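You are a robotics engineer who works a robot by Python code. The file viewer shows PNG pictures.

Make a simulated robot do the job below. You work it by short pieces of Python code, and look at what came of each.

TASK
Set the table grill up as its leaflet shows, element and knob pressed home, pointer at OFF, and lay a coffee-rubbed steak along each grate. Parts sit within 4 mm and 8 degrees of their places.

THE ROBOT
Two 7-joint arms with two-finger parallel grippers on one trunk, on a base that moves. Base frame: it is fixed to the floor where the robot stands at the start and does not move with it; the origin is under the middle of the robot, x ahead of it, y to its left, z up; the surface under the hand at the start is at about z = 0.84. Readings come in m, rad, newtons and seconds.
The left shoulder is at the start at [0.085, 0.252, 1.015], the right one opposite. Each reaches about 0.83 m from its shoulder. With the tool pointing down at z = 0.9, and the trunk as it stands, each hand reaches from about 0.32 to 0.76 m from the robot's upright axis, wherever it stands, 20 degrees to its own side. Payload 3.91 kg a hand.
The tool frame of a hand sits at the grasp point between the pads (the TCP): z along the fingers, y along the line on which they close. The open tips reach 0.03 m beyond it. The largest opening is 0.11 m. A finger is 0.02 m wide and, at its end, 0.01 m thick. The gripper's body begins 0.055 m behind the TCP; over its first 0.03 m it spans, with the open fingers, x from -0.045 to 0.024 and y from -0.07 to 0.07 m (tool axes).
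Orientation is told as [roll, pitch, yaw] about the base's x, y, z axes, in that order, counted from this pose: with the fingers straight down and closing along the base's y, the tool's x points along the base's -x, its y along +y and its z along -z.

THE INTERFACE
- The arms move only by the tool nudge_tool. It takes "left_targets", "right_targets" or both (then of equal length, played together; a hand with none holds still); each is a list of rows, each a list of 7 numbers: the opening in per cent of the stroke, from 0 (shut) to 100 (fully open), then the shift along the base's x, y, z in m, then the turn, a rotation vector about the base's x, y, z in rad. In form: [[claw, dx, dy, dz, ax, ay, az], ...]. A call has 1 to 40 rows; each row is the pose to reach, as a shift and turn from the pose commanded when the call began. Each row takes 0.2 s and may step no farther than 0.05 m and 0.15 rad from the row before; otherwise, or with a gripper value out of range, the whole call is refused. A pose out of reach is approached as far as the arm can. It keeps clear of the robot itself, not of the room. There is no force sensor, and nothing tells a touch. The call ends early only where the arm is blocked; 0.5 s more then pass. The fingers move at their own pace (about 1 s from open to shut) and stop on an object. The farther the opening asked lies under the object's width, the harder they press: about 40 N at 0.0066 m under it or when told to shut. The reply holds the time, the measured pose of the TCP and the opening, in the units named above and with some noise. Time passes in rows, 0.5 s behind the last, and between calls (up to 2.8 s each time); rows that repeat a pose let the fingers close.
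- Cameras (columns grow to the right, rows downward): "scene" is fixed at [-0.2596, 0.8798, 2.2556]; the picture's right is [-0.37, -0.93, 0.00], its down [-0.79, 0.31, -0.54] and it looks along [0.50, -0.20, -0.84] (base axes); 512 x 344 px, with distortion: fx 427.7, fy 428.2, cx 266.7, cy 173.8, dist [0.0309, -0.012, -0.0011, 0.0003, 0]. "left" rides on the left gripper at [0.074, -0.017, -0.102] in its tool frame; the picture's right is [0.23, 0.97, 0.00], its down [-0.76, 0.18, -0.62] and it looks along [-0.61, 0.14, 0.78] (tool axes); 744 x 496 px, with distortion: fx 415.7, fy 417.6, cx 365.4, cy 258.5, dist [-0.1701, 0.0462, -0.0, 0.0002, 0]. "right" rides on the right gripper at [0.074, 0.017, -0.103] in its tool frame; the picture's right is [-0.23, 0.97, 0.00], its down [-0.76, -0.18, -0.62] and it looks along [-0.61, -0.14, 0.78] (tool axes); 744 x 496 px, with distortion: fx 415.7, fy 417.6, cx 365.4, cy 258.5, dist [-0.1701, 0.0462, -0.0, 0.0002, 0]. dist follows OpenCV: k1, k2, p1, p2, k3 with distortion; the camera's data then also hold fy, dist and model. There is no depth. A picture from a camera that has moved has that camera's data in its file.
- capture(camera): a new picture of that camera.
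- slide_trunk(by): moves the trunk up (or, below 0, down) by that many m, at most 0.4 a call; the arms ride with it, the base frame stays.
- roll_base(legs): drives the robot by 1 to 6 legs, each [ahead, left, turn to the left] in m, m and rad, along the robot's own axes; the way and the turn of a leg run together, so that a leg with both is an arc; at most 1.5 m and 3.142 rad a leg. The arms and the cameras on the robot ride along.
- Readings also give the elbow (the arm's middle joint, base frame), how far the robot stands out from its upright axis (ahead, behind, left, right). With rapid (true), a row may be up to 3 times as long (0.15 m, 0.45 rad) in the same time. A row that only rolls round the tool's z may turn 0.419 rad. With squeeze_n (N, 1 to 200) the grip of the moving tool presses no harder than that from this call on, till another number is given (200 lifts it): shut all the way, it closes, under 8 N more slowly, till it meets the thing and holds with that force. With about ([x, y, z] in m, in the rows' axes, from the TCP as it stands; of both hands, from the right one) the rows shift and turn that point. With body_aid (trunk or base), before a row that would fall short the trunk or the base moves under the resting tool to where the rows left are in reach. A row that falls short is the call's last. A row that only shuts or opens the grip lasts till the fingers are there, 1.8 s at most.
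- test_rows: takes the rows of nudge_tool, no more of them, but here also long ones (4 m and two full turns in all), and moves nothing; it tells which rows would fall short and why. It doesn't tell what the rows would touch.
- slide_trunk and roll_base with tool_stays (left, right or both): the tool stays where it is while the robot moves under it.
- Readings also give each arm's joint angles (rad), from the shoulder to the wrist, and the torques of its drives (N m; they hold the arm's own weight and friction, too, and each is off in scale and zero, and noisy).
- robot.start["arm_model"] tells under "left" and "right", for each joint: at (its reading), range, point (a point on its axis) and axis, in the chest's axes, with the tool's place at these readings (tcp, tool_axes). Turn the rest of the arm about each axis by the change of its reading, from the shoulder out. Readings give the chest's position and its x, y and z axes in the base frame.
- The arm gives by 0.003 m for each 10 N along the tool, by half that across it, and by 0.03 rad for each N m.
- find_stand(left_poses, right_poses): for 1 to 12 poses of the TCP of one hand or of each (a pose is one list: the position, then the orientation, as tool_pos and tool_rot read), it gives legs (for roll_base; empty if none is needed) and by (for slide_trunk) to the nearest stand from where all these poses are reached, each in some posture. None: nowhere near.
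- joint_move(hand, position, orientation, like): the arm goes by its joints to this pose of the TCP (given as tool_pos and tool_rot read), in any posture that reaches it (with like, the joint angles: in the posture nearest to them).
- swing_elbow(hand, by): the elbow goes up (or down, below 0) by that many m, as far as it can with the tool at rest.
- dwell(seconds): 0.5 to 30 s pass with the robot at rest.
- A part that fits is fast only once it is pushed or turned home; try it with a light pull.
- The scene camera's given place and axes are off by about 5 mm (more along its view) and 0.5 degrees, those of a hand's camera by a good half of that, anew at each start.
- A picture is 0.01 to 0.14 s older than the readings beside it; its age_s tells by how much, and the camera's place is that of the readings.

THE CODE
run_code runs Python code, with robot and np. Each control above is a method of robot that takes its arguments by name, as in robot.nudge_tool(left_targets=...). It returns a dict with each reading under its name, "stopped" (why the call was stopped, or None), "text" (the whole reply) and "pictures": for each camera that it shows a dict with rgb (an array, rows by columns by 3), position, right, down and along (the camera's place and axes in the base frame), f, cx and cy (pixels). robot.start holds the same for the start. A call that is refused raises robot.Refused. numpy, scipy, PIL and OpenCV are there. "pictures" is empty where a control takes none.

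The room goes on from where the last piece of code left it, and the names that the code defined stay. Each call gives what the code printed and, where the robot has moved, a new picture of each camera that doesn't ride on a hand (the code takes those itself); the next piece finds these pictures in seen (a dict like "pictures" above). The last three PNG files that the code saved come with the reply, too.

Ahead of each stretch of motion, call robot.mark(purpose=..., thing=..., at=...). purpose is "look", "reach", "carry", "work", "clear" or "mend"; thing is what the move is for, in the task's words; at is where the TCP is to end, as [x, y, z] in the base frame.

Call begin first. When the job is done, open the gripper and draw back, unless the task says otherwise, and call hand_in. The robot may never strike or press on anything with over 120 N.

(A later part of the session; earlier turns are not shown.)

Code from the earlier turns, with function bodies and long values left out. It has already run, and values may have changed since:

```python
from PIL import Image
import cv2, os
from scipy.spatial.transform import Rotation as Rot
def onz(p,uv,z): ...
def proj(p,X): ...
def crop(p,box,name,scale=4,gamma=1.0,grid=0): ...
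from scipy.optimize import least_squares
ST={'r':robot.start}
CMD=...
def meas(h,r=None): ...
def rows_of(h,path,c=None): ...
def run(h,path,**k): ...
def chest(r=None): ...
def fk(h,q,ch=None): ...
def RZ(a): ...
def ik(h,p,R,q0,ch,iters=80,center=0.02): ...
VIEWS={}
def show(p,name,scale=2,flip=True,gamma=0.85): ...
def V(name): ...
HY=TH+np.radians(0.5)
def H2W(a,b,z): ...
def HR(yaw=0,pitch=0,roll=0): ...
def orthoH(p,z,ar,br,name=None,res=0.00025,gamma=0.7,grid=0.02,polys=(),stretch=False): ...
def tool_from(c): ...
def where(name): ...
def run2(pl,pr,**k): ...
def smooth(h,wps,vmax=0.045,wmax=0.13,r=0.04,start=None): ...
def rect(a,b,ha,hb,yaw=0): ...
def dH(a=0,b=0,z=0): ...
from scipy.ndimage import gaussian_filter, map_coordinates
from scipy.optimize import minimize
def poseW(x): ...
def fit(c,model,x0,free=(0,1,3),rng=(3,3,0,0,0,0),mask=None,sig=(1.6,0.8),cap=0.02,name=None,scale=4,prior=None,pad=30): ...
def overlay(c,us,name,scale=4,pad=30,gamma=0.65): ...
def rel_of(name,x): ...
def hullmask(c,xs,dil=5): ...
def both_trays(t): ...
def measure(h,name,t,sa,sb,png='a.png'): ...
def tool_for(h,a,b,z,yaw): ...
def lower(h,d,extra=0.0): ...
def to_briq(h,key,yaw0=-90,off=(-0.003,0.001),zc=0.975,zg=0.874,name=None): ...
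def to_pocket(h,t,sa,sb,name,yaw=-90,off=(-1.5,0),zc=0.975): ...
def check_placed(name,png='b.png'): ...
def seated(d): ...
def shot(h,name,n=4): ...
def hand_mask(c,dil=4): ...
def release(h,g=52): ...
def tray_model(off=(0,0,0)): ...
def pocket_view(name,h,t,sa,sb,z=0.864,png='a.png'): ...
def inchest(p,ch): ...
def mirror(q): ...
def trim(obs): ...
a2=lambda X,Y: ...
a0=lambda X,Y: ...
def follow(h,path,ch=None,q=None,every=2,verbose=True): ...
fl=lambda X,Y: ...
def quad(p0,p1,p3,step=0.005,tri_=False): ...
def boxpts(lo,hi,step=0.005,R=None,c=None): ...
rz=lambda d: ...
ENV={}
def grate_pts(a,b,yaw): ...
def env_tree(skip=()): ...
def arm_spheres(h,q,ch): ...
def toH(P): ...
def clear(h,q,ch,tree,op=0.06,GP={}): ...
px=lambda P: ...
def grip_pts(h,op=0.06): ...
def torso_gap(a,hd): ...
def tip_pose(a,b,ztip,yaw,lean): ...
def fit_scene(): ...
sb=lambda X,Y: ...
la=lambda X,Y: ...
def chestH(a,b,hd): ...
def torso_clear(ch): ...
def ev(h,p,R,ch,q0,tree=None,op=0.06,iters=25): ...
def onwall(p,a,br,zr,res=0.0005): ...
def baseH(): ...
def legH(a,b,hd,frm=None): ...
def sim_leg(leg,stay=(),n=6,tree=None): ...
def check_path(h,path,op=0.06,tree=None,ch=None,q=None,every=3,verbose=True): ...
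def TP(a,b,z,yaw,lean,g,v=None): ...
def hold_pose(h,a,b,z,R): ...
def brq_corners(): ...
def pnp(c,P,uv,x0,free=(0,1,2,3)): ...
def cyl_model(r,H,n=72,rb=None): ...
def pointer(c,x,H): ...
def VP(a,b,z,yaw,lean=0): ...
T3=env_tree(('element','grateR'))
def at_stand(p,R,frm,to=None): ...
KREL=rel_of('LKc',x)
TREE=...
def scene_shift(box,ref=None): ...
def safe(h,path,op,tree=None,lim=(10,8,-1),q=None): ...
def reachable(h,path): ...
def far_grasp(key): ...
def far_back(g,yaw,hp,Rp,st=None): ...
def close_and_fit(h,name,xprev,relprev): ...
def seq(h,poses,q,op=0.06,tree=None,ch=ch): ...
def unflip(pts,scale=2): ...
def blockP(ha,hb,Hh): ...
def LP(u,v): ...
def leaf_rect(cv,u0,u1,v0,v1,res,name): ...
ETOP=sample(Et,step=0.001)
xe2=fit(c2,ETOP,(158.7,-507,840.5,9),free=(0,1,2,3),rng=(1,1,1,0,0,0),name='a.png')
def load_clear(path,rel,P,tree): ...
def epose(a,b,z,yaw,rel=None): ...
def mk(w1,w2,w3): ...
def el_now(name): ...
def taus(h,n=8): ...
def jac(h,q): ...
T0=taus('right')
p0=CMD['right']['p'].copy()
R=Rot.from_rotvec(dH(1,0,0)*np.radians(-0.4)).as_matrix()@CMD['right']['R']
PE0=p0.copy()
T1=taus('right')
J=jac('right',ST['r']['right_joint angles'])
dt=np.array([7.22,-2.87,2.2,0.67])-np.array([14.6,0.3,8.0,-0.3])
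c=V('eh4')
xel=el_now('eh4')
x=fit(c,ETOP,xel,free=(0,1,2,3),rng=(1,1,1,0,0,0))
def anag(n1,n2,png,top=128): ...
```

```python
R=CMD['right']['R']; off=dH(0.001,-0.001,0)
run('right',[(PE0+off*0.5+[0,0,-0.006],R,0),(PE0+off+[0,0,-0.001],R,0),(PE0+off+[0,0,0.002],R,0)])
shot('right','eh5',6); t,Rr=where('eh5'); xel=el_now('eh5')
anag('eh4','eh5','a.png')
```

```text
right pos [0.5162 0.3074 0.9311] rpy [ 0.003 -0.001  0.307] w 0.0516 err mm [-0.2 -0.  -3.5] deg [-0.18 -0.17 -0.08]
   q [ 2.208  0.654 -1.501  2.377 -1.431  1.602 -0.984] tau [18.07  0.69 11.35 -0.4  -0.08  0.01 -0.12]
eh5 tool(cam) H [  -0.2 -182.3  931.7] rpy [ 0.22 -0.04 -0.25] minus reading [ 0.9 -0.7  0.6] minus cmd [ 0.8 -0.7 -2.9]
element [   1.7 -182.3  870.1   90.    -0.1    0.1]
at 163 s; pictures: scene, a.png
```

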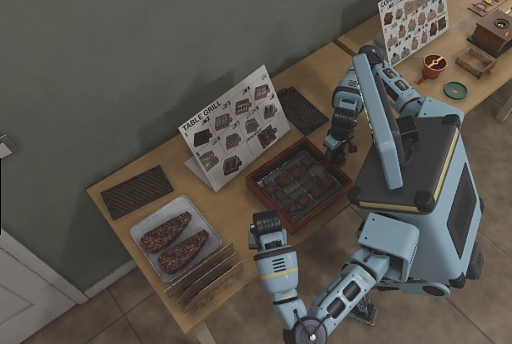

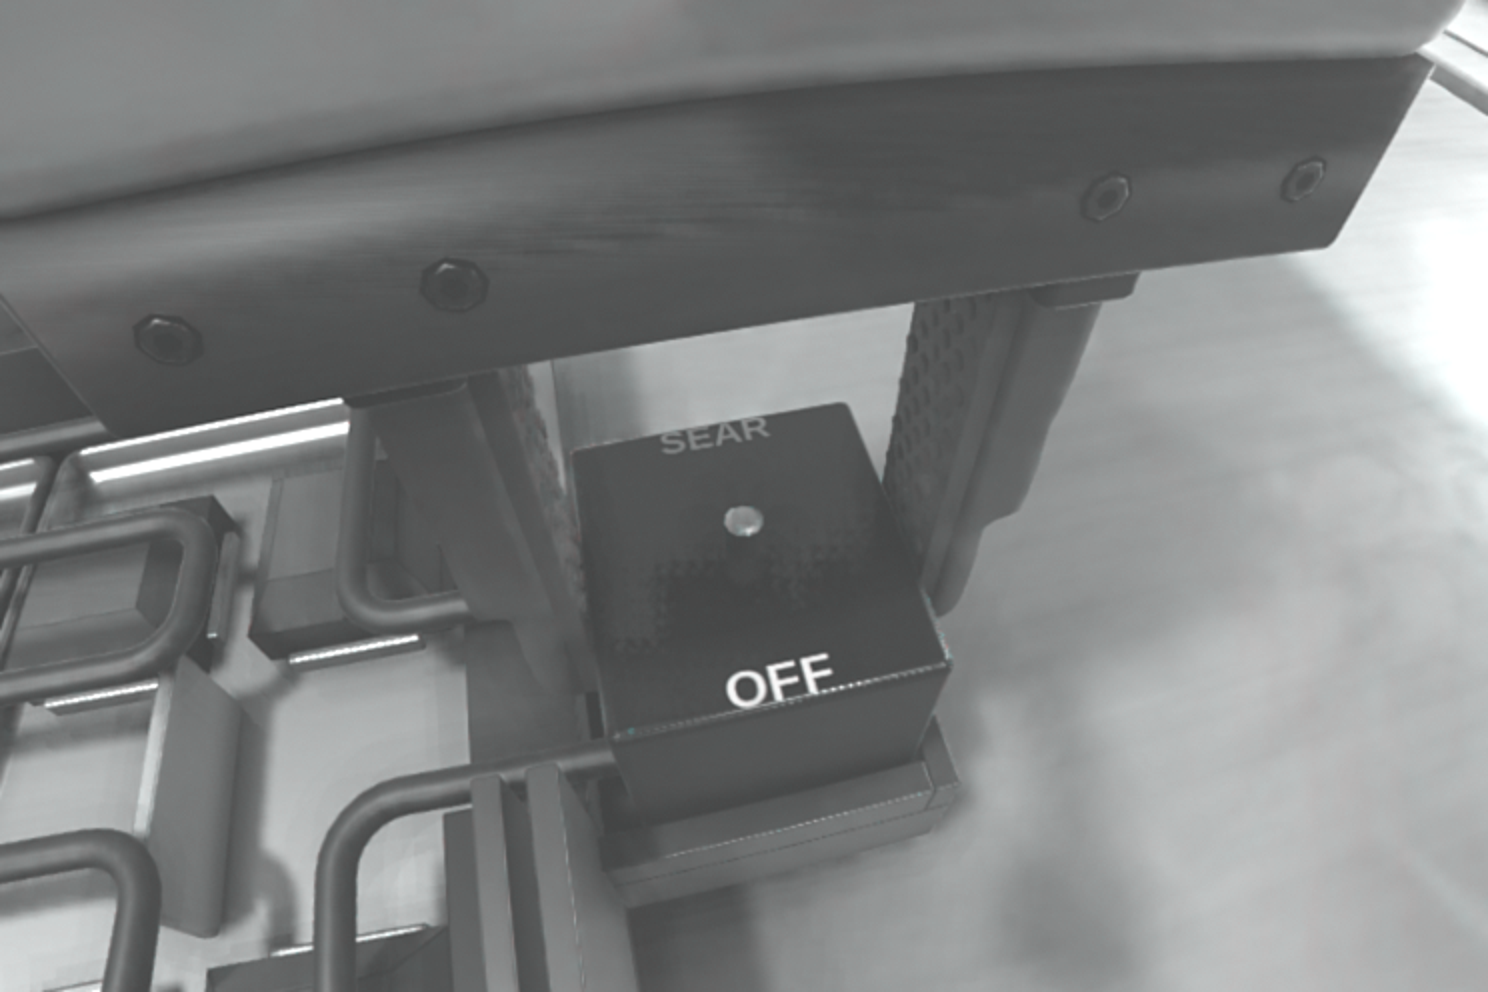

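```python
c=V('elg'); t,Rb=poseW(xe2)
for hh in (0.054,0.056,0.058,0.060):
    X=onz(c,unflip([(744,519)])[0],t[2]+hh); print(hh,np.round(Rb.T@(X-t)*1000,1))
crop(c,(345,200,400,255),'a.png',scale=16,gamma=0.5)
print(KREL)
```

```text
0.054 [-0.7 -1.4 54. ]
0.056 [-0.4 -0.  56. ]
0.058 [-0.1  1.3 58. ]
0.06 [ 0.2  2.7 60. ]
(array([-0.0011, -0.    ,  0.0362]), array([[-0.0234, -0.9997,  0.0004],
       [-0.9997,  0.0234, -0.    ],
       [ 0.    , -0.0004, -1.    ]]))
at 163 s; pictures: a.png
```

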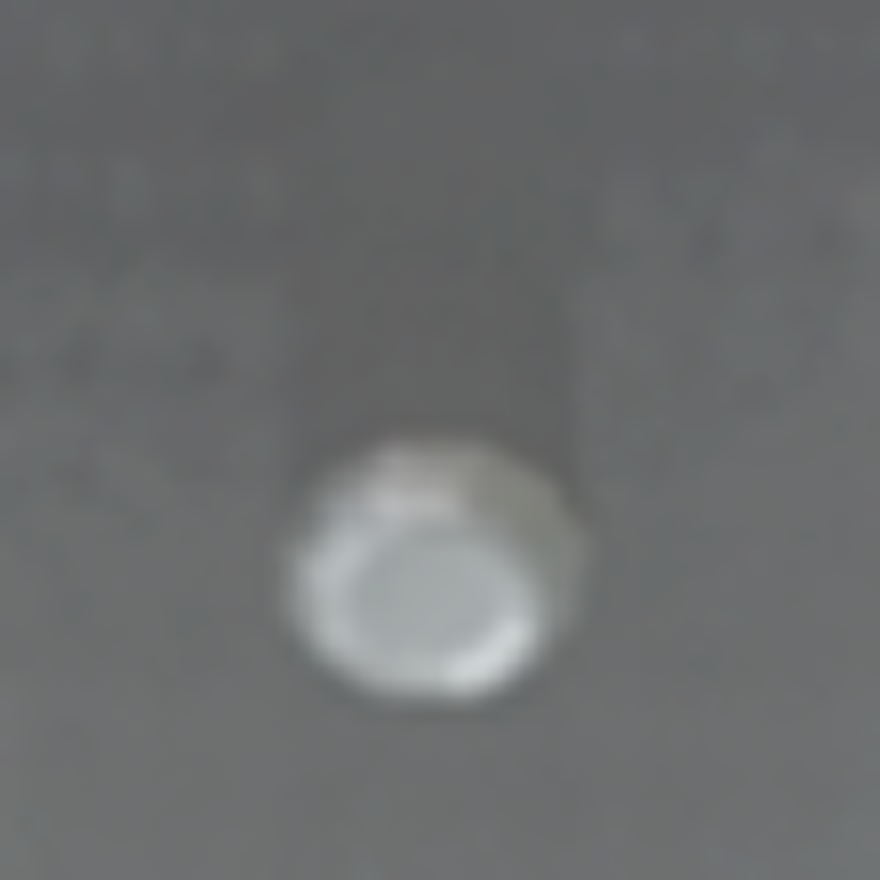

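```python
orthoH(V('b8g'),0.851,(0.36,0.44),(-0.34,-0.17),'a.png',res=0.00013,grid=0.01,gamma=0.55)
orthoH(V('sock'),0.851,(0.14,0.24),(-0.35,-0.17),'b.png',res=0.00015,grid=0.01,gamma=0.55)
crop(V('b8g'),(0,0,330,180),'c.png',scale=4,gamma=0.55)
```

```text
at 163 s; pictures: a.png, b.png, c.png
```

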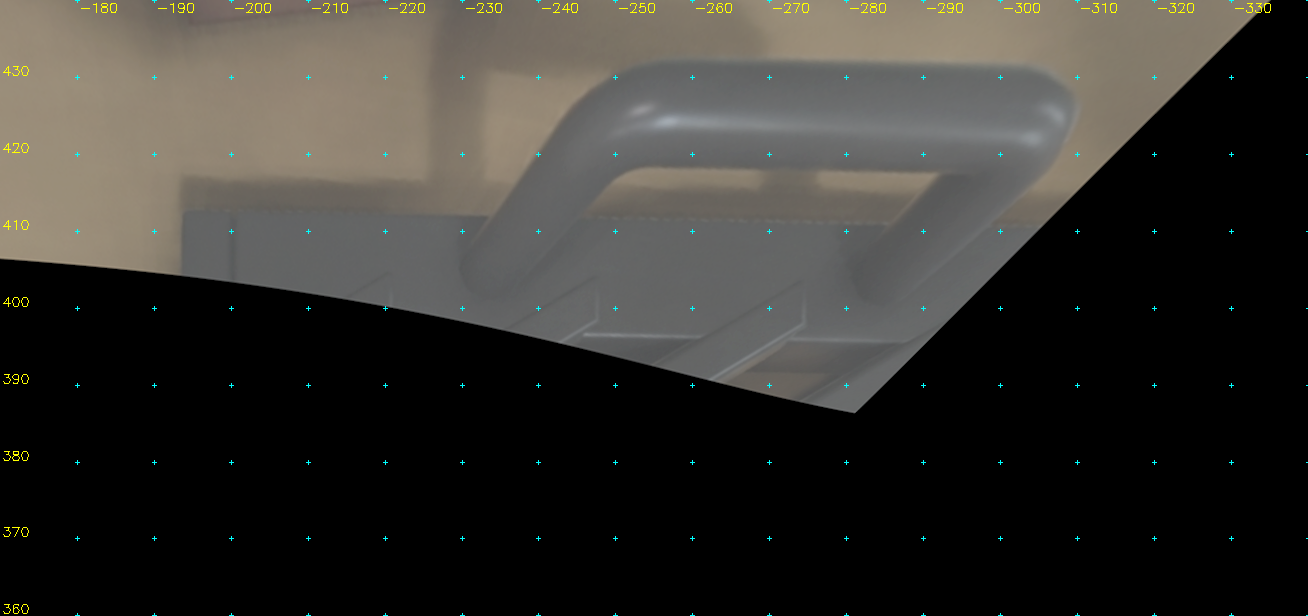

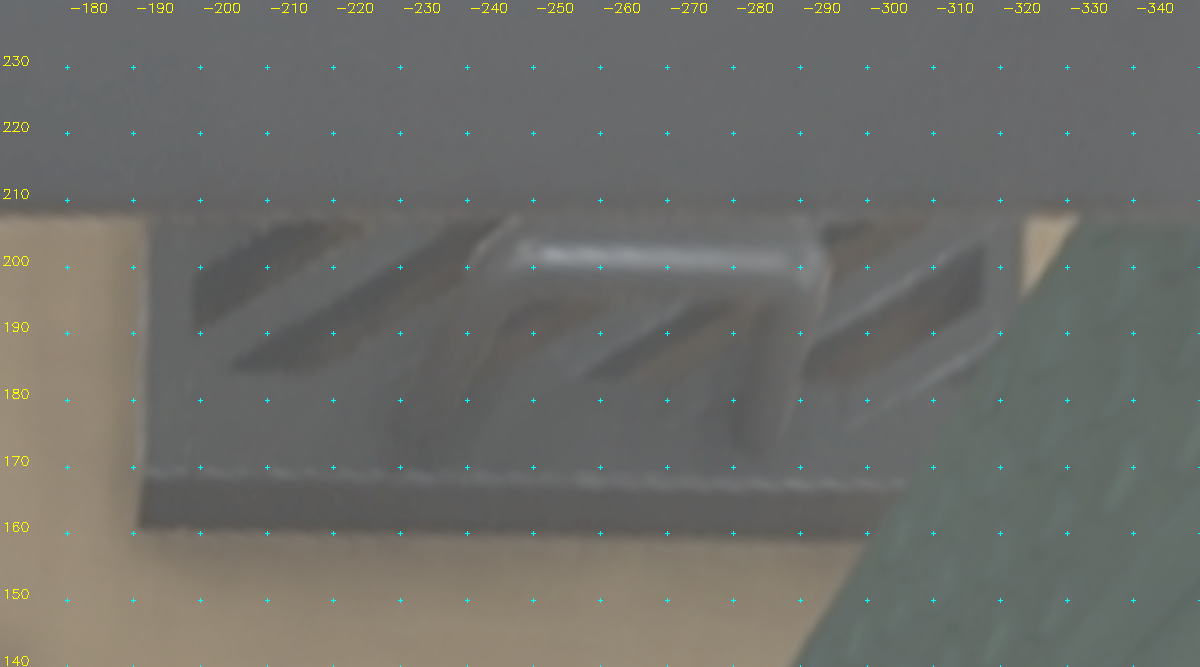

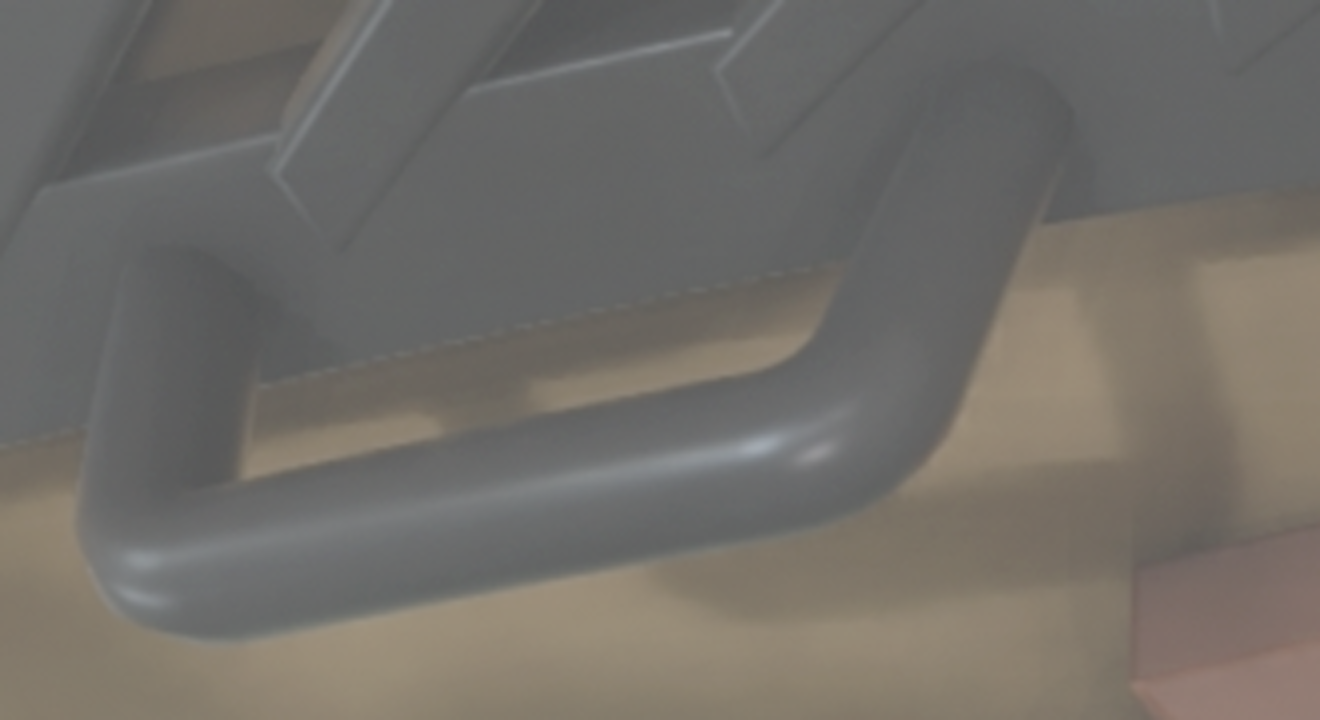

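```python
_GP={h:grip_pts(h,0.04) for h in ('left','right')}
def cloud(h,q,ch):
    C,rr,t,R=arm_spheres(h,q,ch); G=np.vstack(_GP[h])[::2]@R.T+t
    return np.vstack([C,G]),np.r_[rr,np.zeros(len(G))]
def gap(ql,qr,ch):
    A,ra=cloud('left',ql,ch); Bq,rb=cloud('right',qr,ch)
    return round(1000*float((np.linalg.norm(A[:,None]-Bq[None],axis=2)-ra[:,None]-rb[None]).min()))
def walk(h,q,frm,to,ch):
    for pp,RR,_ in smooth(h,[(to[0],to[1],0)],start=dict(p=frm[0],R=frm[1],g=0)): q=ik(h,pp,RR,q,ch,iters=18)[0]
    return q
def qnow(h): return np.array(ST['r'][h+'_joint angles'])
def pnow(h): return (CMD[h]['p'],CMD[h]['R'])
def both(nm,L,Rr,ql,qr,ch,tree,op=0.03):
    for h,P,q in (('left',L,ql),('right',Rr,qr)):
        f=fk(h,q,ch); q=walk(h,q,(f[0],f[1]),P,ch); q,t=ev(h,P[0],P[1],ch,q,tree,op,iters=40); print(nm,h[0],t,np.round(q,1))
        if h=='left': ql=q
        else: qr=q
    print('   gap',gap(ql,qr,ch)); return ql,qr
ch=chest()
def hpose(a,b,zbar,yaw,lean,depth=0.016):
    """bar centre lies `depth` beyond the TCP along the fingers"""
    R=HR(yaw,-lean); return H2W(a,b,zbar)-R[:,2]*depth,R
ql,qr=both('knob',VP(0,-0.181,0.955,-91),hpose(0.405,-0.259,0.93,-90,0),qnow('left'),qnow('right'),ch,T3)
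QK=(ql,qr)
for ll in (10,20,30):
    print('lean',ll)
    ql,qr=both('pick',hpose(0.1755,-0.257,0.875,-90,ll),hpose(0.405,-0.259,0.875,-90,0),*QK,ch,T3)
    ql,qr=both('lift',hpose(0.15,-0.257,0.975,-90,ll),hpose(0.38,-0.259,0.975,-90,0),ql,qr,ch,T3)
    a,b=both('place',hpose(-0.1147,-0.067,0.939,-90,ll),hpose(0.1147,-0.067,0.939,-90,0),ql,qr,ch,T3)
```

```text
knob l OK e0 m0.28 q3 1.7 A(145, 'housing') B(94, 'housing') F(24, 'housing') S60 [ 2.4 -0.1 -1.6  1.7  1.8 -1.5 -0.2]
knob r OK e0 m0.39 q3 0.8 A(61, 'leaflet') B(38, 'leaflet') F(103, 'leaflet') S292 [ 2.3  0.6 -1.7  0.8 -1.4  1.6 -0.9]
   gap 141
lean 10
pick l XX e112 m0.02 q3 0.7 A(74, 'leaflet') B(22, 'leaflet') F(6, 'leaflet') S179 [ 2.1 -0.4 -1.6  0.7  1.7 -1.5 -0.8]
pick r OK e0 m0.47 q3 0.8 A(57, 'leaflet') B(60, 'leaflet') F(100, 'leaflet') S299 [ 2.2  0.6 -1.7  0.8 -1.5  1.5 -0.9]
   gap 96
lift l XX e71 m0.02 q3 0.8 A(162, 'leaflet') B(109, 'leaflet') F(74, 'housing') S153 [ 2.3 -0.4 -1.5  0.8  1.9 -1.5 -0.7]
lift r OK e0 m0.34 q3 1.0 A(72, 'leaflet') B(2, 'leaflet') F(94, 'leaflet') S291 [ 2.4  0.6 -1.7  1.  -1.4  1.7 -0.8]
   gap 78
place l OK e0 m0.15 q3 2.4 A(140, 'housing') B(89, 'housing') F(8, 'housing') S17 [ 2.3  0.4 -1.5  2.4  1.8 -1.4 -0. ]
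place r OK e0 m0.48 q3 1.7 A(142, 'housing') B(94, 'housing') F(9, 'housing') S174 [ 2.4  0.4 -1.7  1.7 -1.4  1.5  0.2]
   gap 118
lean 20
pick l XX e47 m0.02 q3 0.8 A(80, 'housing') B(29, 'housing') F(44, 'leaflet') S179 [ 2.1 -0.4 -1.5  0.8  1.7 -1.3 -0.8]
pick r OK e0 m0.47 q3 0.8 A(57, 'leaflet') B(60, 'leaflet') F(100, 'leaflet') S299 [ 2.2  0.6 -1.7  0.8 -1.5  1.5 -0.9]
   gap 87
lift l XX e2 m0.02 q3 0.9 A(148, 'housing') B(127, 'housing') F(111, 'housing') S151 [ 2.3 -0.4 -1.5  0.9  1.9 -1.4 -0.7]
lift r OK e0 m0.34 q3 1.0 A(72, 'leaflet') B(2, 'leaflet') F(94, 'leaflet') S291 [ 2.4  0.6 -1.7  1.  -1.4  1.7 -0.8]
   gap 72
place l OK e0 m0.11 q3 2.4 A(105, 'shields') B(82, 'housing') F(7, 'housing') S32 [ 2.2  0.5 -1.4  2.4  1.8 -1.3 -0.1]
place r OK e0 m0.48 q3 1.7 A(142, 'housing') B(94, 'housing') F(9, 'housing') S174 [ 2.4  0.4 -1.7  1.7 -1.4  1.5  0.2]
   gap 119
lean 30
pick l OK e0 m0.05 q3 0.9 A(67, 'housing') B(8, 'housing') F(66, 'housing') S187 [ 2.  -0.4 -1.5  0.9  1.8 -1.2 -0.8]
pick r OK e0 m0.47 q3 0.8 A(57, 'leaflet') B(60, 'leaflet') F(100, 'leaflet') S299 [ 2.2  0.6 -1.7  0.8 -1.5  1.5 -0.9]
   gap 85
lift l OK e0 m0.11 q3 1.0 A(127, 'housing') B(104, 'housing') F(113, 'housing') S168 [ 2.2 -0.3 -1.4  1.   1.9 -1.3 -0.7]
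lift r OK e0 m0.34 q3 1.0 A(72, 'leaflet') B(2, 'leaflet') F(94, 'leaflet') S291 [ 2.4  0.6 -1.7  1.  -1.4  1.7 -0.8]
   gap 86
place l OK e0 m0.09 q3 2.4 A(83, 'shields') B(67, 'housing') F(6, 'housing') S48 [ 2.   0.6 -1.3  2.4  1.8 -1.2 -0.2]
place r OK e0 m0.48 q3 1.7 A(142, 'housing') B(94, 'housing') F(9, 'housing') S174 [ 2.4  0.4 -1.7  1.7 -1.4  1.5  0.2]
   gap 119
at 163 s; pictures: none, as the robot has not moved
```

```python
def hR(yaw,lean,roll):
    """yaw of the tool; lean about the closing axis (camera underneath >0); roll about the bar (deg, about the heading)"""
    hd=RZ(HY)@rz(yaw)[:,0]
    return Rot.from_rotvec(hd*np.radians(roll)).as_matrix()@HR(yaw,-lean)
def hp2(a,b,zbar,yaw,lean,roll,depth=0.016):
    R=hR(yaw,lean,roll); return H2W(a,b,zbar)-R[:,2]*depth,R
print(np.round(RZ(-HY)@hR(-90,0,20)[:,2],2))
for ll,rl in ((25,0),(22,6),(20,10),(15,12),(25,5)):
    print('--- lean',ll,'roll',rl)
    q=walk('left',QK[0],fk('left',QK[0],ch)[:2],hp2(0.1755,-0.255,0.875,-90,ll,rl),ch)
    for nm,P in (('pick',hp2(0.1755,-0.255,0.875,-90,ll,rl)),('lift',hp2(0.16,-0.255,0.975,-90,ll,rl)),('over',hp2(-0.1147,-0.065,0.975,-90,ll,rl)),('place',hp2(-0.1147,-0.065,0.939,-90,ll,rl))):
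        q=walk('left',q,fk('left',q,ch)[:2],P,ch); q,t=ev('left',P[0],P[1],ch,q,T3,0.025,iters=40); print(nm,t)
for ll,rl in ((0,0),(-10,0),(-15,5)):
    print('--- right lean',ll,'roll',rl); q=QK[1]
    for nm,P in (('pick',hp2(0.405,-0.259,0.875,-90,ll,rl)),('lift',hp2(0.39,-0.275,0.965,-90,ll,rl)),('mid',hp2(0.25,-0.25,0.975,-90,ll,rl)),('mid2',hp2(0.18,-0.15,0.975,-90,ll,rl)),('place',hp2(0.1147,-0.067,0.939,-90,ll,rl))):
        q=walk('right',q,fk('right',q,ch)[:2],P,ch); q,t=ev('right',P[0],P[1],ch,q,T3,0.025,iters=40); print(nm,t)
```

```text
[ 0.34  0.   -0.94]
--- lean 25 roll 0
pick XX e9 m0.02 q3 0.8 A(75, 'housing') B(18, 'housing') F(64, 'housing') S180
lift OK e0 m0.04 q3 0.9 A(139, 'housing') B(116, 'housing') F(112, 'housing') S159
over OK e0 m0.13 q3 2.4 A(108, 'shields') B(113, 'housing') F(42, 'housing') S31
place OK e0 m0.10 q3 2.4 A(88, 'shields') B(77, 'housing') F(6, 'housing') S41
--- lean 22 roll 6
pick OK e0 m0.04 q3 1.0 A(78, 'housing') B(20, 'housing') F(72, 'housing') S176
lift OK e0 m0.07 q3 1.0 A(143, 'housing') B(120, 'housing') F(110, 'housing') S156
over OK e0 m0.07 q3 2.4 A(119, 'shields') B(113, 'housing') F(40, 'housing') S19
place OK e0 m0.04 q3 2.5 A(98, 'shields') B(78, 'housing') F(4, 'housing') S20
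--- lean 20 roll 10
pick OK e0 m0.06 q3 1.0 A(79, 'housing') B(21, 'housing') F(74, 'housing') S173
lift OK e0 m0.09 q3 1.1 A(146, 'housing') B(121, 'housing') F(110, 'housing') S149
over OK e0 m0.03 q3 2.5 A(127, 'shields') B(113, 'housing') F(39, 'housing') S5
place XX e10 m0.02 q3 2.5 A(105, 'shields') B(78, 'housing') F(5, 'housing') S12
--- lean 15 roll 12
pick OK e0 m0.03 q3 1.0 A(85, 'housing') B(28, 'housing') F(80, 'housing') S162
lift OK e0 m0.05 q3 1.1 A(154, 'housing') B(127, 'housing') F(108, 'housing') S138
over OK e0 m0.02 q3 2.5 A(144, 'shields') B(116, 'housing') F(39, 'housing') S-6
place XX e15 m0.02 q3 2.5 A(122, 'shields') B(81, 'housing') F(6, 'housing') S1
--- lean 25 roll 5
pick OK e0 m0.06 q3 1.0 A(73, 'housing') B(15, 'housing') F(69, 'housing') S182
lift OK e0 m0.09 q3 1.0 A(137, 'housing') B(115, 'housing') F(111, 'housing') S161
over OK e0 m0.07 q3 2.4 A(111, 'shields') B(111, 'housing') F(40, 'housing') S25
place OK e0 m0.04 q3 2.5 A(91, 'shields') B(75, 'housing') F(4, 'housing') S27
--- right lean 0 roll 0
pick OK e0 m0.47 q3 0.8 A(57, 'leaflet') B(60, 'leaflet') F(100, 'leaflet') S299
lift OK e0 m0.35 q3 0.9 A(86, 'leaflet') B(21, 'leaflet') F(111, 'leaflet') S296
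mid OK e0 m0.34 q3 1.7 A(123, 'leaflet') B(71, 'leaflet') F(83, 'leaflet') S248
mid2 OK e0 m0.40 q3 1.7 A(150, 'leaflet') B(96, 'leaflet') F(50, 'housing') S196
place OK e0 m0.48 q3 1.7 A(142, 'housing') B(94, 'housing') F(9, 'housing') S174
--- right lean -10 roll 0
pick OK e0 m0.56 q3 0.9 A(88, 'wall') B(67, 'leaflet') F(98, 'leaflet') S313
lift OK e0 m0.42 q3 1.0 A(102, 'wall') B(40, 'leaflet') F(118, 'leaflet') S310
mid OK e0 m0.44 q3 1.7 A(140, 'leaflet') B(83, 'leaflet') F(82, 'leaflet') S254
mid2 OK e0 m0.49 q3 1.8 A(151, 'leaflet') B(99, 'leaflet') F(49, 'housing') S197
place OK e0 m0.57 q3 1.8 A(140, 'housing') B(85, 'housing') F(8, 'housing') S166
--- right lean -15 roll 5
pick OK e0 m0.67 q3 1.1 A(104, 'wall') B(59, 'leaflet') F(97, 'leaflet') S323
lift OK e0 m0.51 q3 1.1 A(119, 'wall') B(53, 'leaflet') F(119, 'leaflet') S320
mid OK e0 m0.51 q3 1.8 A(153, 'table') B(100, 'leaflet') F(81, 'leaflet') S247
mid2 OK e0 m0.55 q3 1.9 A(153, 'table') B(107, 'leaflet') F(47, 'housing') S186
place OK e0 m0.56 q3 2.0 A(136, 'housing') B(75, 'housing') F(8, 'housing') S151
at 163 s; pictures: none, as the robot has not moved
```

```python
def safe2(pl,pr,opl,opr,tree=None,lim=(10,8,-1),ql=None,qr=None,ch=None):
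    ch=ch or chest(); n=max(len(pl),len(pr)); hold=lambda h:(CMD[h]['p'],CMD[h]['R'],0)
    pl=list(pl)+[pl[-1] if pl else hold('left')]*(n-len(pl)); pr=list(pr)+[pr[-1] if pr else hold('right')]*(n-len(pr))
    q={'left':qnow('left') if ql is None else ql,'right':qnow('right') if qr is None else qr}; W={h:dict(arm=(999,),body=(999,),fing=(999,),self=999,m=9,err=0) for h in q}; gm=999
    for i in range(n):
        for h,P,op in (('left',pl[i],opl),('right',pr[i],opr)):
            q[h],err,m,_=ik(h,P[0],P[1],q[h],ch,iters=22); cl=clear(h,q[h],ch,tree or TREE,op); w=W[h]
            for k in ('arm','body','fing'):
                if cl[k][0]<w[k][0]: w[k]=cl[k]+(i,)
            w['self']=min(w['self'],cl['self']); w['m']=min(w['m'],round(float(m),2)); w['err']=max(w['err'],round(float(err)*1000,1))
        gm=min(gm,gap(q['left'],q['right'],ch))
    ok=gm>20 and all(w['arm'][0]>=lim[0] and w['body'][0]>=lim[1] and w['fing'][0]>=lim[2] and w['err']<1 for w in W.values())
    print('safe' if ok else 'NOT SAFE','gap',gm); [print('  ',h,W[h]) for h in W]; safe2.q=q; return ok
def reach2(pl,pr):
    n=min(40,max(len(pl),len(pr))); hold=lambda h:(CMD[h]['p'],CMD[h]['R'],CMD[h]['g'])
    pl=(list(pl)+[pl[-1] if pl else hold('left')]*40)[:n]; pr=(list(pr)+[pr[-1] if pr else hold('right')]*40)[:n]
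    t=robot.test_rows(left_targets=rows_of('left',pl),right_targets=rows_of('right',pr))['text']
    if not t.startswith('every row'): print(t)
    return t.startswith('every row')
# the element now stands in the grill
ENV['block']=boxpts((-0.0275,-0.2075,0.873),(0.0275,-0.1555,0.9185),0.006)
ENV.pop('element',None); ENV.pop('knob',None); TREE=env_tree(); T3=env_tree(('grateR',)); TNB=env_tree(('block',))
pn=CMD['right']['p']+[0,0,-0.003]; R=CMD['right']['R']
rel=[(pn,R,0),(pn,R,58),(pn,R,58),(pn,R,58)]
st=dict(p=pn,R=R,g=58)
up=smooth('right',[(pn+[0,0,0.05],None,58,0.025)],start=st)
st2=dict(p=up[-1][0],R=R,g=58)
HR_HOV=hp2(0.405,-0.259,0.93,-90,-12,0)
pr=smooth('right',[VP(0.10,-0.25,1.0,-30)+(45,),hp2(0.32,-0.285,0.965,-82,-10,0)+(28,),HR_HOV+(28,0.03)],start=st2,r=0.05)
pl=[(CMD['left']['p'],CMD['left']['R'],0)]*2+smooth('left',[VP(-0.04,0.02,1.015,-75)+(0,),VP(0,-0.165,1.01,-91.5)+(0,),VP(0,-0.1805,0.993,-91.5)+(0,0.02)],r=0.03)
ok=safe2([(CMD['left']['p'],CMD['left']['R'],0)]*(len(rel)+len(up))+pl,rel+up+pr,0.031,0.064,tree=TNB)
print(len(pl),len(pr),reach2([(CMD['left']['p'],CMD['left']['R'],0)]*(len(rel)+len(up))+pl,rel+up+pr))
```

```text
safe gap 141
   left {'arm': (178, 'shields', 0), 'body': (120, 'shields', 0), 'fing': (52, 'housing', 19), 'self': 59, 'm': 0.1, 'err': 0}
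   right {'arm': (88, 'wall', 20), 'body': (34, 'leaflet', 19), 'fing': (2, 'housing', 0), 'self': 42, 'm': 0.14, 'err': 0}
14 15 True
at 163 s; pictures: scene
```

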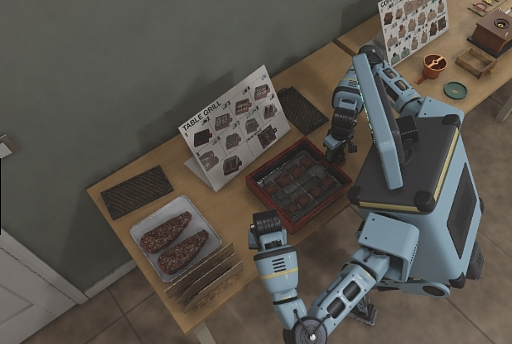

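```python
robot.mark(purpose='clear',thing='element',at=up[-1][0].tolist())
run('right',rel+up)
robot.mark(purpose='carry',thing='knob',at=H2W(0,-0.181,0.956).tolist())
run2(pl,pr)
shot('left','k1',8); where('k1'); show(V('k1'),'a.png',gamma=0.65)
shot('right','g1',6); where('g1'); show(V('g1'),'b.png',gamma=0.65)
```

```text
right pos [0.5152 0.3055 0.9817] rpy [ 0.003 -0.001  0.307] w 0.0636 err mm [-1.2 -1.9  0.1] deg [-0.18 -0.17 -0.08]
   q [ 2.332  0.649 -1.438  2.332 -1.267  1.637 -1.009] tau [14.03  0.16  6.48 -1.08 -0.16 -0.34 -0.06]
left pos [0.5178 0.3099 0.993 ] rpy [-0.001 -0.006 -1.285] w 0.0307 err mm [0.8 1.1 0. ] deg [-0.35 -0.04 -0.13]
   q [ 2.18  -0.138 -1.368  1.698  1.677 -1.745 -0.166] tau [13.65  0.97  7.96 -0.12  0.22 -0.02 -0.15]
right pos [0.9276 0.3534 0.9464] rpy [-0.002  0.214 -1.261] w 0.0311 err mm [ 0.2 -2.7  0.7] deg [ 0.21  0.19 -0.23]
   q [ 2.105  0.665 -1.419  0.881 -1.496  1.566 -0.925] tau [21.29  0.72  6.42  1.64  0.01 -0.51 -0.16]
k1 tool(cam) H [   1.4 -179.9  994.5] rpy [ -0.11  -0.22 -91.57] minus reading [ 0.3 -0.3  1.5] minus cmd [1.4 0.6 1.5]
g1 tool(cam) H [ 404.4 -263.9  948.7] rpy [ -0.09  12.03 -90.12] minus reading [0.1 1.  2.3] minus cmd [-0.6 -1.6  3. ]
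at 169 s; pictures: scene, a.png, b.png
```

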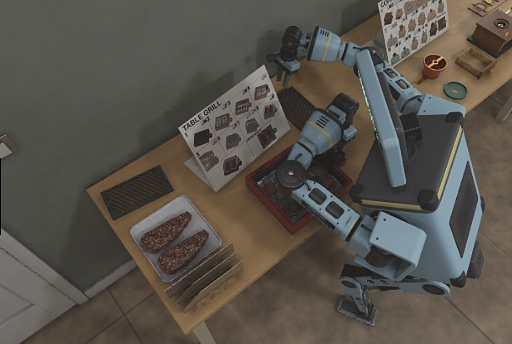

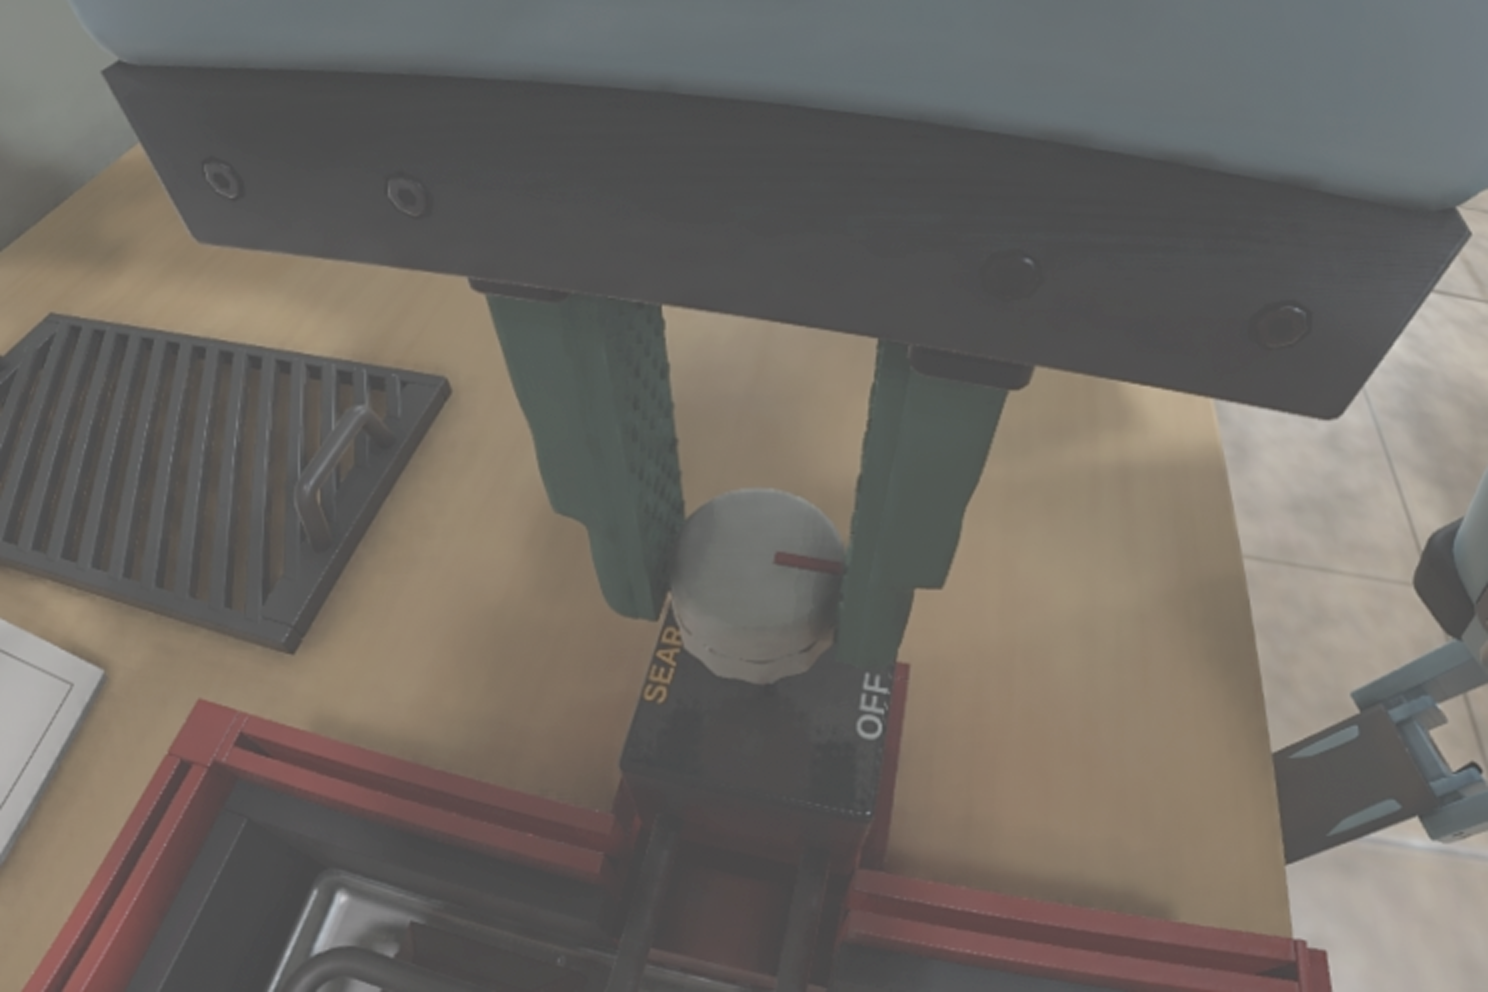

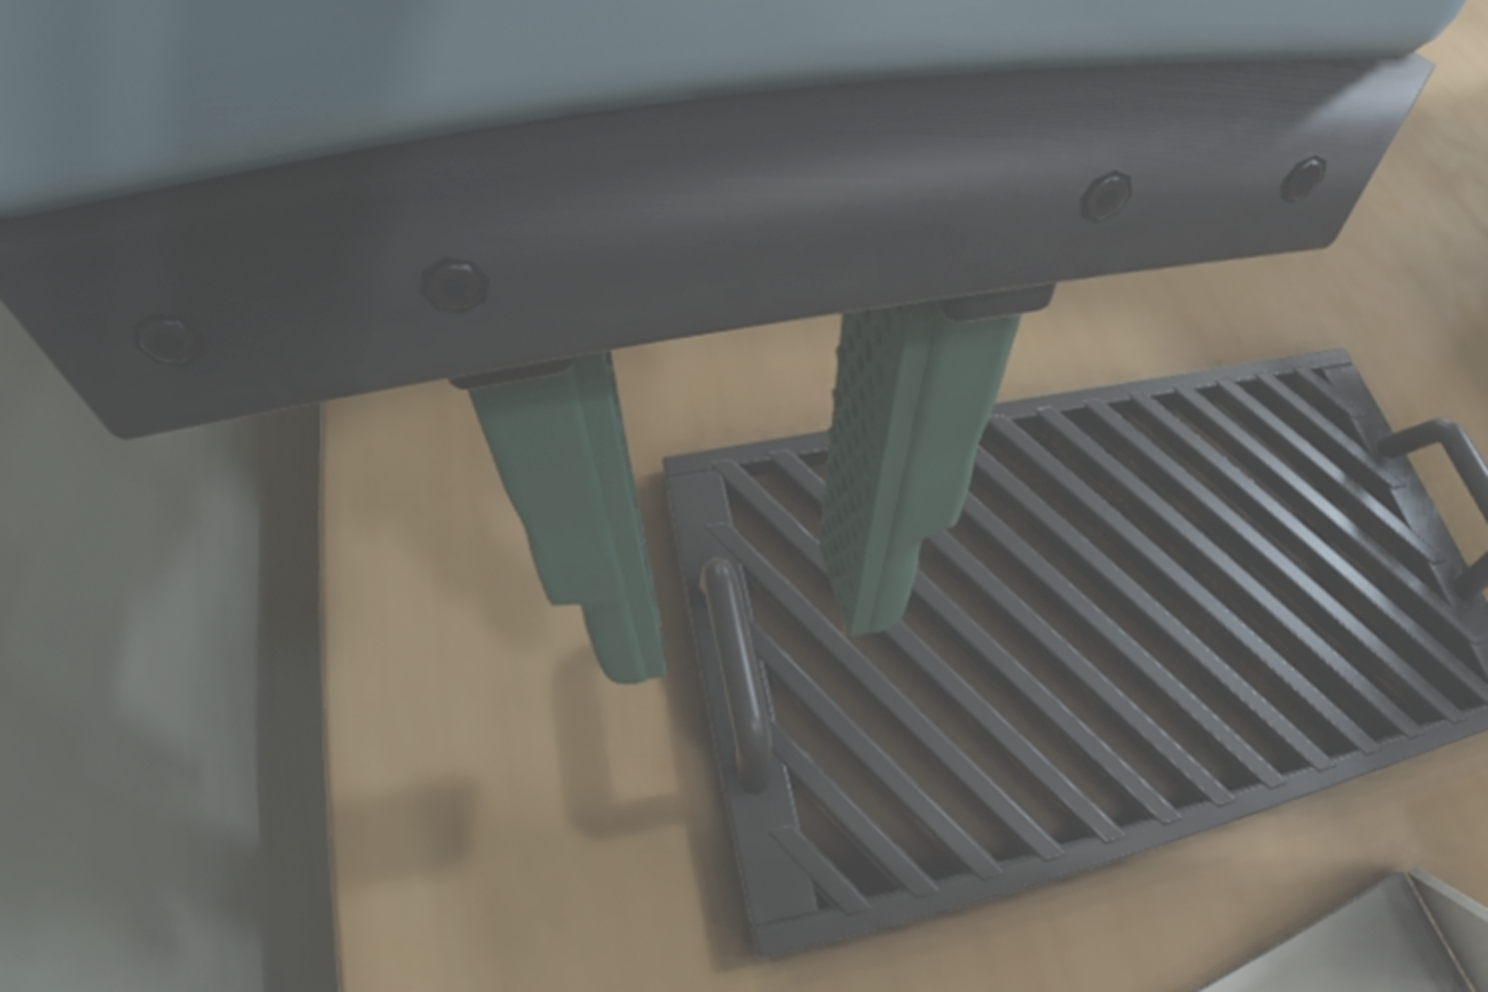

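```python
def block_ortho(c,x,res=0.0001,half=0.032):
    t,R=poseW(x); n=int(2*half/res); i,j=np.mgrid[:n,:n]
    P=np.stack([half-(i+.5)*res,half-(j+.5)*res,np.full(i.shape,0.0475)],-1).reshape(-1,3)@R.T+t
    uv=proj(c,P).reshape(n,n,2).astype(np.float32); return cv2.remap(c['rgb'].astype(np.float32),uv[...,0],uv[...,1],cv2.INTER_CUBIC)
ref=block_ortho(V('elg'),xe2); c=V('k1')
x0=np.array([0.5,-181.8,872,90,0,0]); cur=block_ortho(c,x0)
nz=lambda im:(np.clip((im-15)/110,0,1)**0.7*255).astype(np.uint8)
Image.fromarray(np.hstack([nz(ref),nz(cur)])).save('a.png')
crop(c,(310,130,420,270),'b.png',scale=9,gamma=0.6)
```

```text
at 169 s; pictures: a.png, b.png
```

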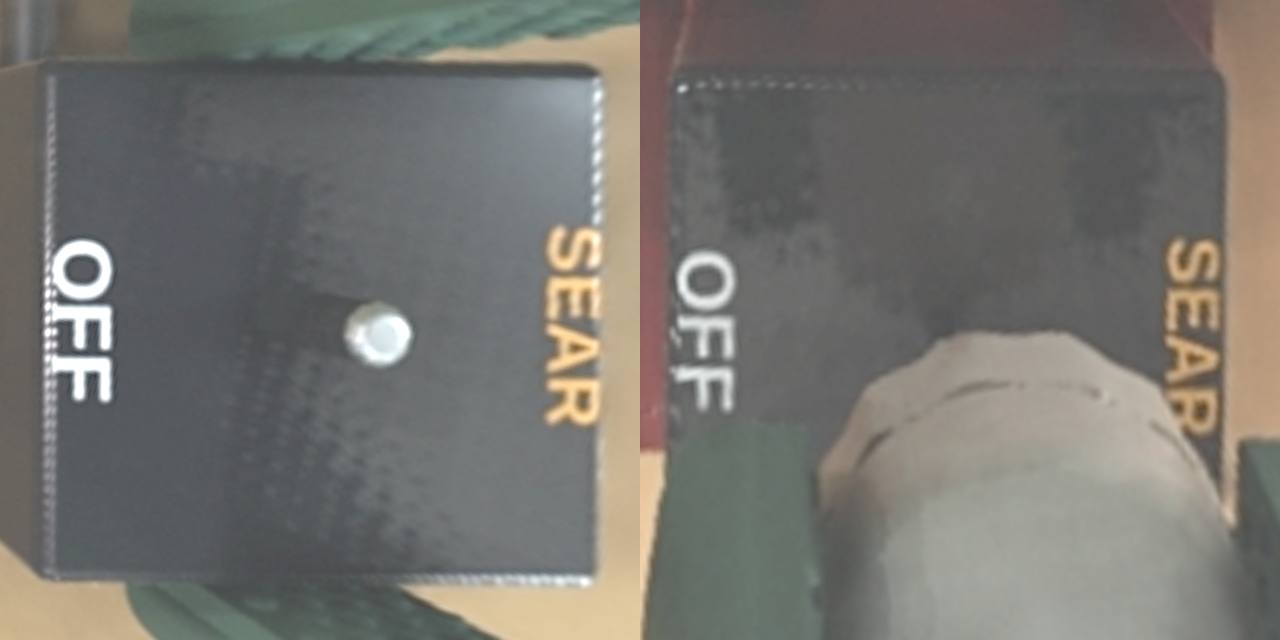

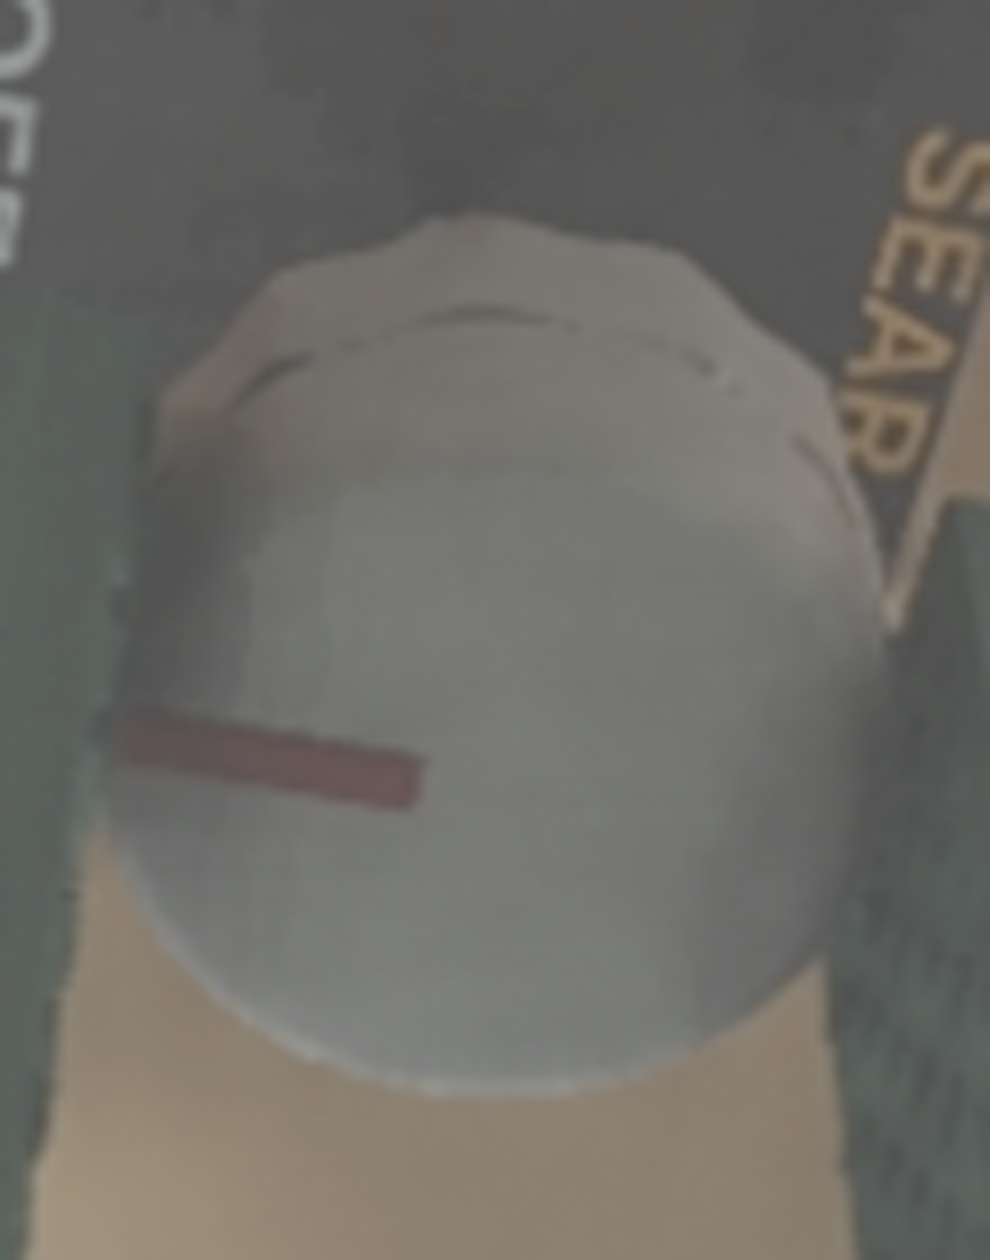

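```python
from scipy.ndimage import gaussian_filter
refg=gaussian_filter(ref[...,0],4)
def reg_block(c,x0,show_=None):
    def regions(im): return [im[225:420,62:130],im[215:400,535:588]]
    A=[(r-r.mean())/r.std() for r in regions(refg)]
    def f(y):
        cur=gaussian_filter(block_ortho(c,[y[0],y[1],y[2],y[3],0,0])[...,0],2); Bq=[(r-r.mean())/r.std() for r in regions(cur)]
        return -sum((a*b).mean() for a,b in zip(A,Bq))/2
    s=minimize(f,x0,method='Nelder-Mead',options=dict(initial_simplex=np.vstack([x0,x0+0.7*np.eye(4)]),xatol=0.02,fatol=1e-4,maxiter=300)); return s.x,-s.fun
xb,sc=reg_block(c,np.array([-1.3,-183,872,90.])); print('block',np.round(xb,2),round(sc,3))
Image.fromarray(np.hstack([nz(ref),nz(block_ortho(c,np.r_[xb,0,0]))])).save('a.png')
# knob rim points: far silhouette and right side (pixel coords from the crop)
cp=lambda pts:np.array([[310+(x+.5)/9-.5,130+(y+.5)/9-.5] for x,y in pts])
g=c['rgb'].astype(float); sat=gaussian_filter((g[...,0]-g[...,2])/(g.sum(2)+1),0.5)
ctr=cp([(495,770)])[0]; pts=[]
for th in np.radians(np.arange(40,165,5)):
    rr=np.arange(28,52,0.05); v=map_coordinates(sat,[ctr[1]+rr*np.sin(th),ctr[0]+rr*np.cos(th)],order=1); mid=(np.median(v[:60])+np.median(v[-60:]))/2
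    if np.median(v[-60:])-np.median(v[:60])>0.03:
        k=np.where(v>mid)[0][0]; pts.append(ctr+rr[k]*np.array([np.cos(th),np.sin(th)]))
pts=np.array(pts); tp,tR=tool_from(c)
pin=cp([(418,783),(120,733)])
for zt in (0.015,0.017,0.019,0.021,0.023):
    z=tp[2]-zt; P=(onz(c,pts,z)-tp)@tR
    s=least_squares(lambda y:np.hypot(P[:,0]-y[0],P[:,1]-y[1])-y[2],[0,0,0.015]); Q=(onz(c,pin,z)-tp)@tR
    print(zt,'circle',np.round(s.x*1000,2),'res',round(np.abs(s.fun).max()*1000,2),'pointer',np.round(Q[:,:2]*1000,1).tolist())
overlay(c,[pts,pin],'b.png',9,25);
```

```text
block [  -1.26 -183.64  870.24   89.92] 0.919
0.015 circle [ 1.51 -0.62 14.46] res 0.1 pointer [[1.1, -3.4], [0.7, -14.5]]
0.017 circle [ 0.24 -0.33 14.71] res 0.11 pointer [[-0.2, -3.1], [-0.6, -14.4]]
0.019 circle [-1.03 -0.03 14.96] res 0.11 pointer [[-1.5, -2.9], [-1.9, -14.4]]
0.021 circle [-2.3   0.26 15.21] res 0.11 pointer [[-2.7, -2.6], [-3.2, -14.3]]
0.023 circle [-3.57  0.56 15.46] res 0.11 pointer [[-4.0, -2.4], [-4.4, -14.3]]
at 169 s; pictures: a.png, b.png
```

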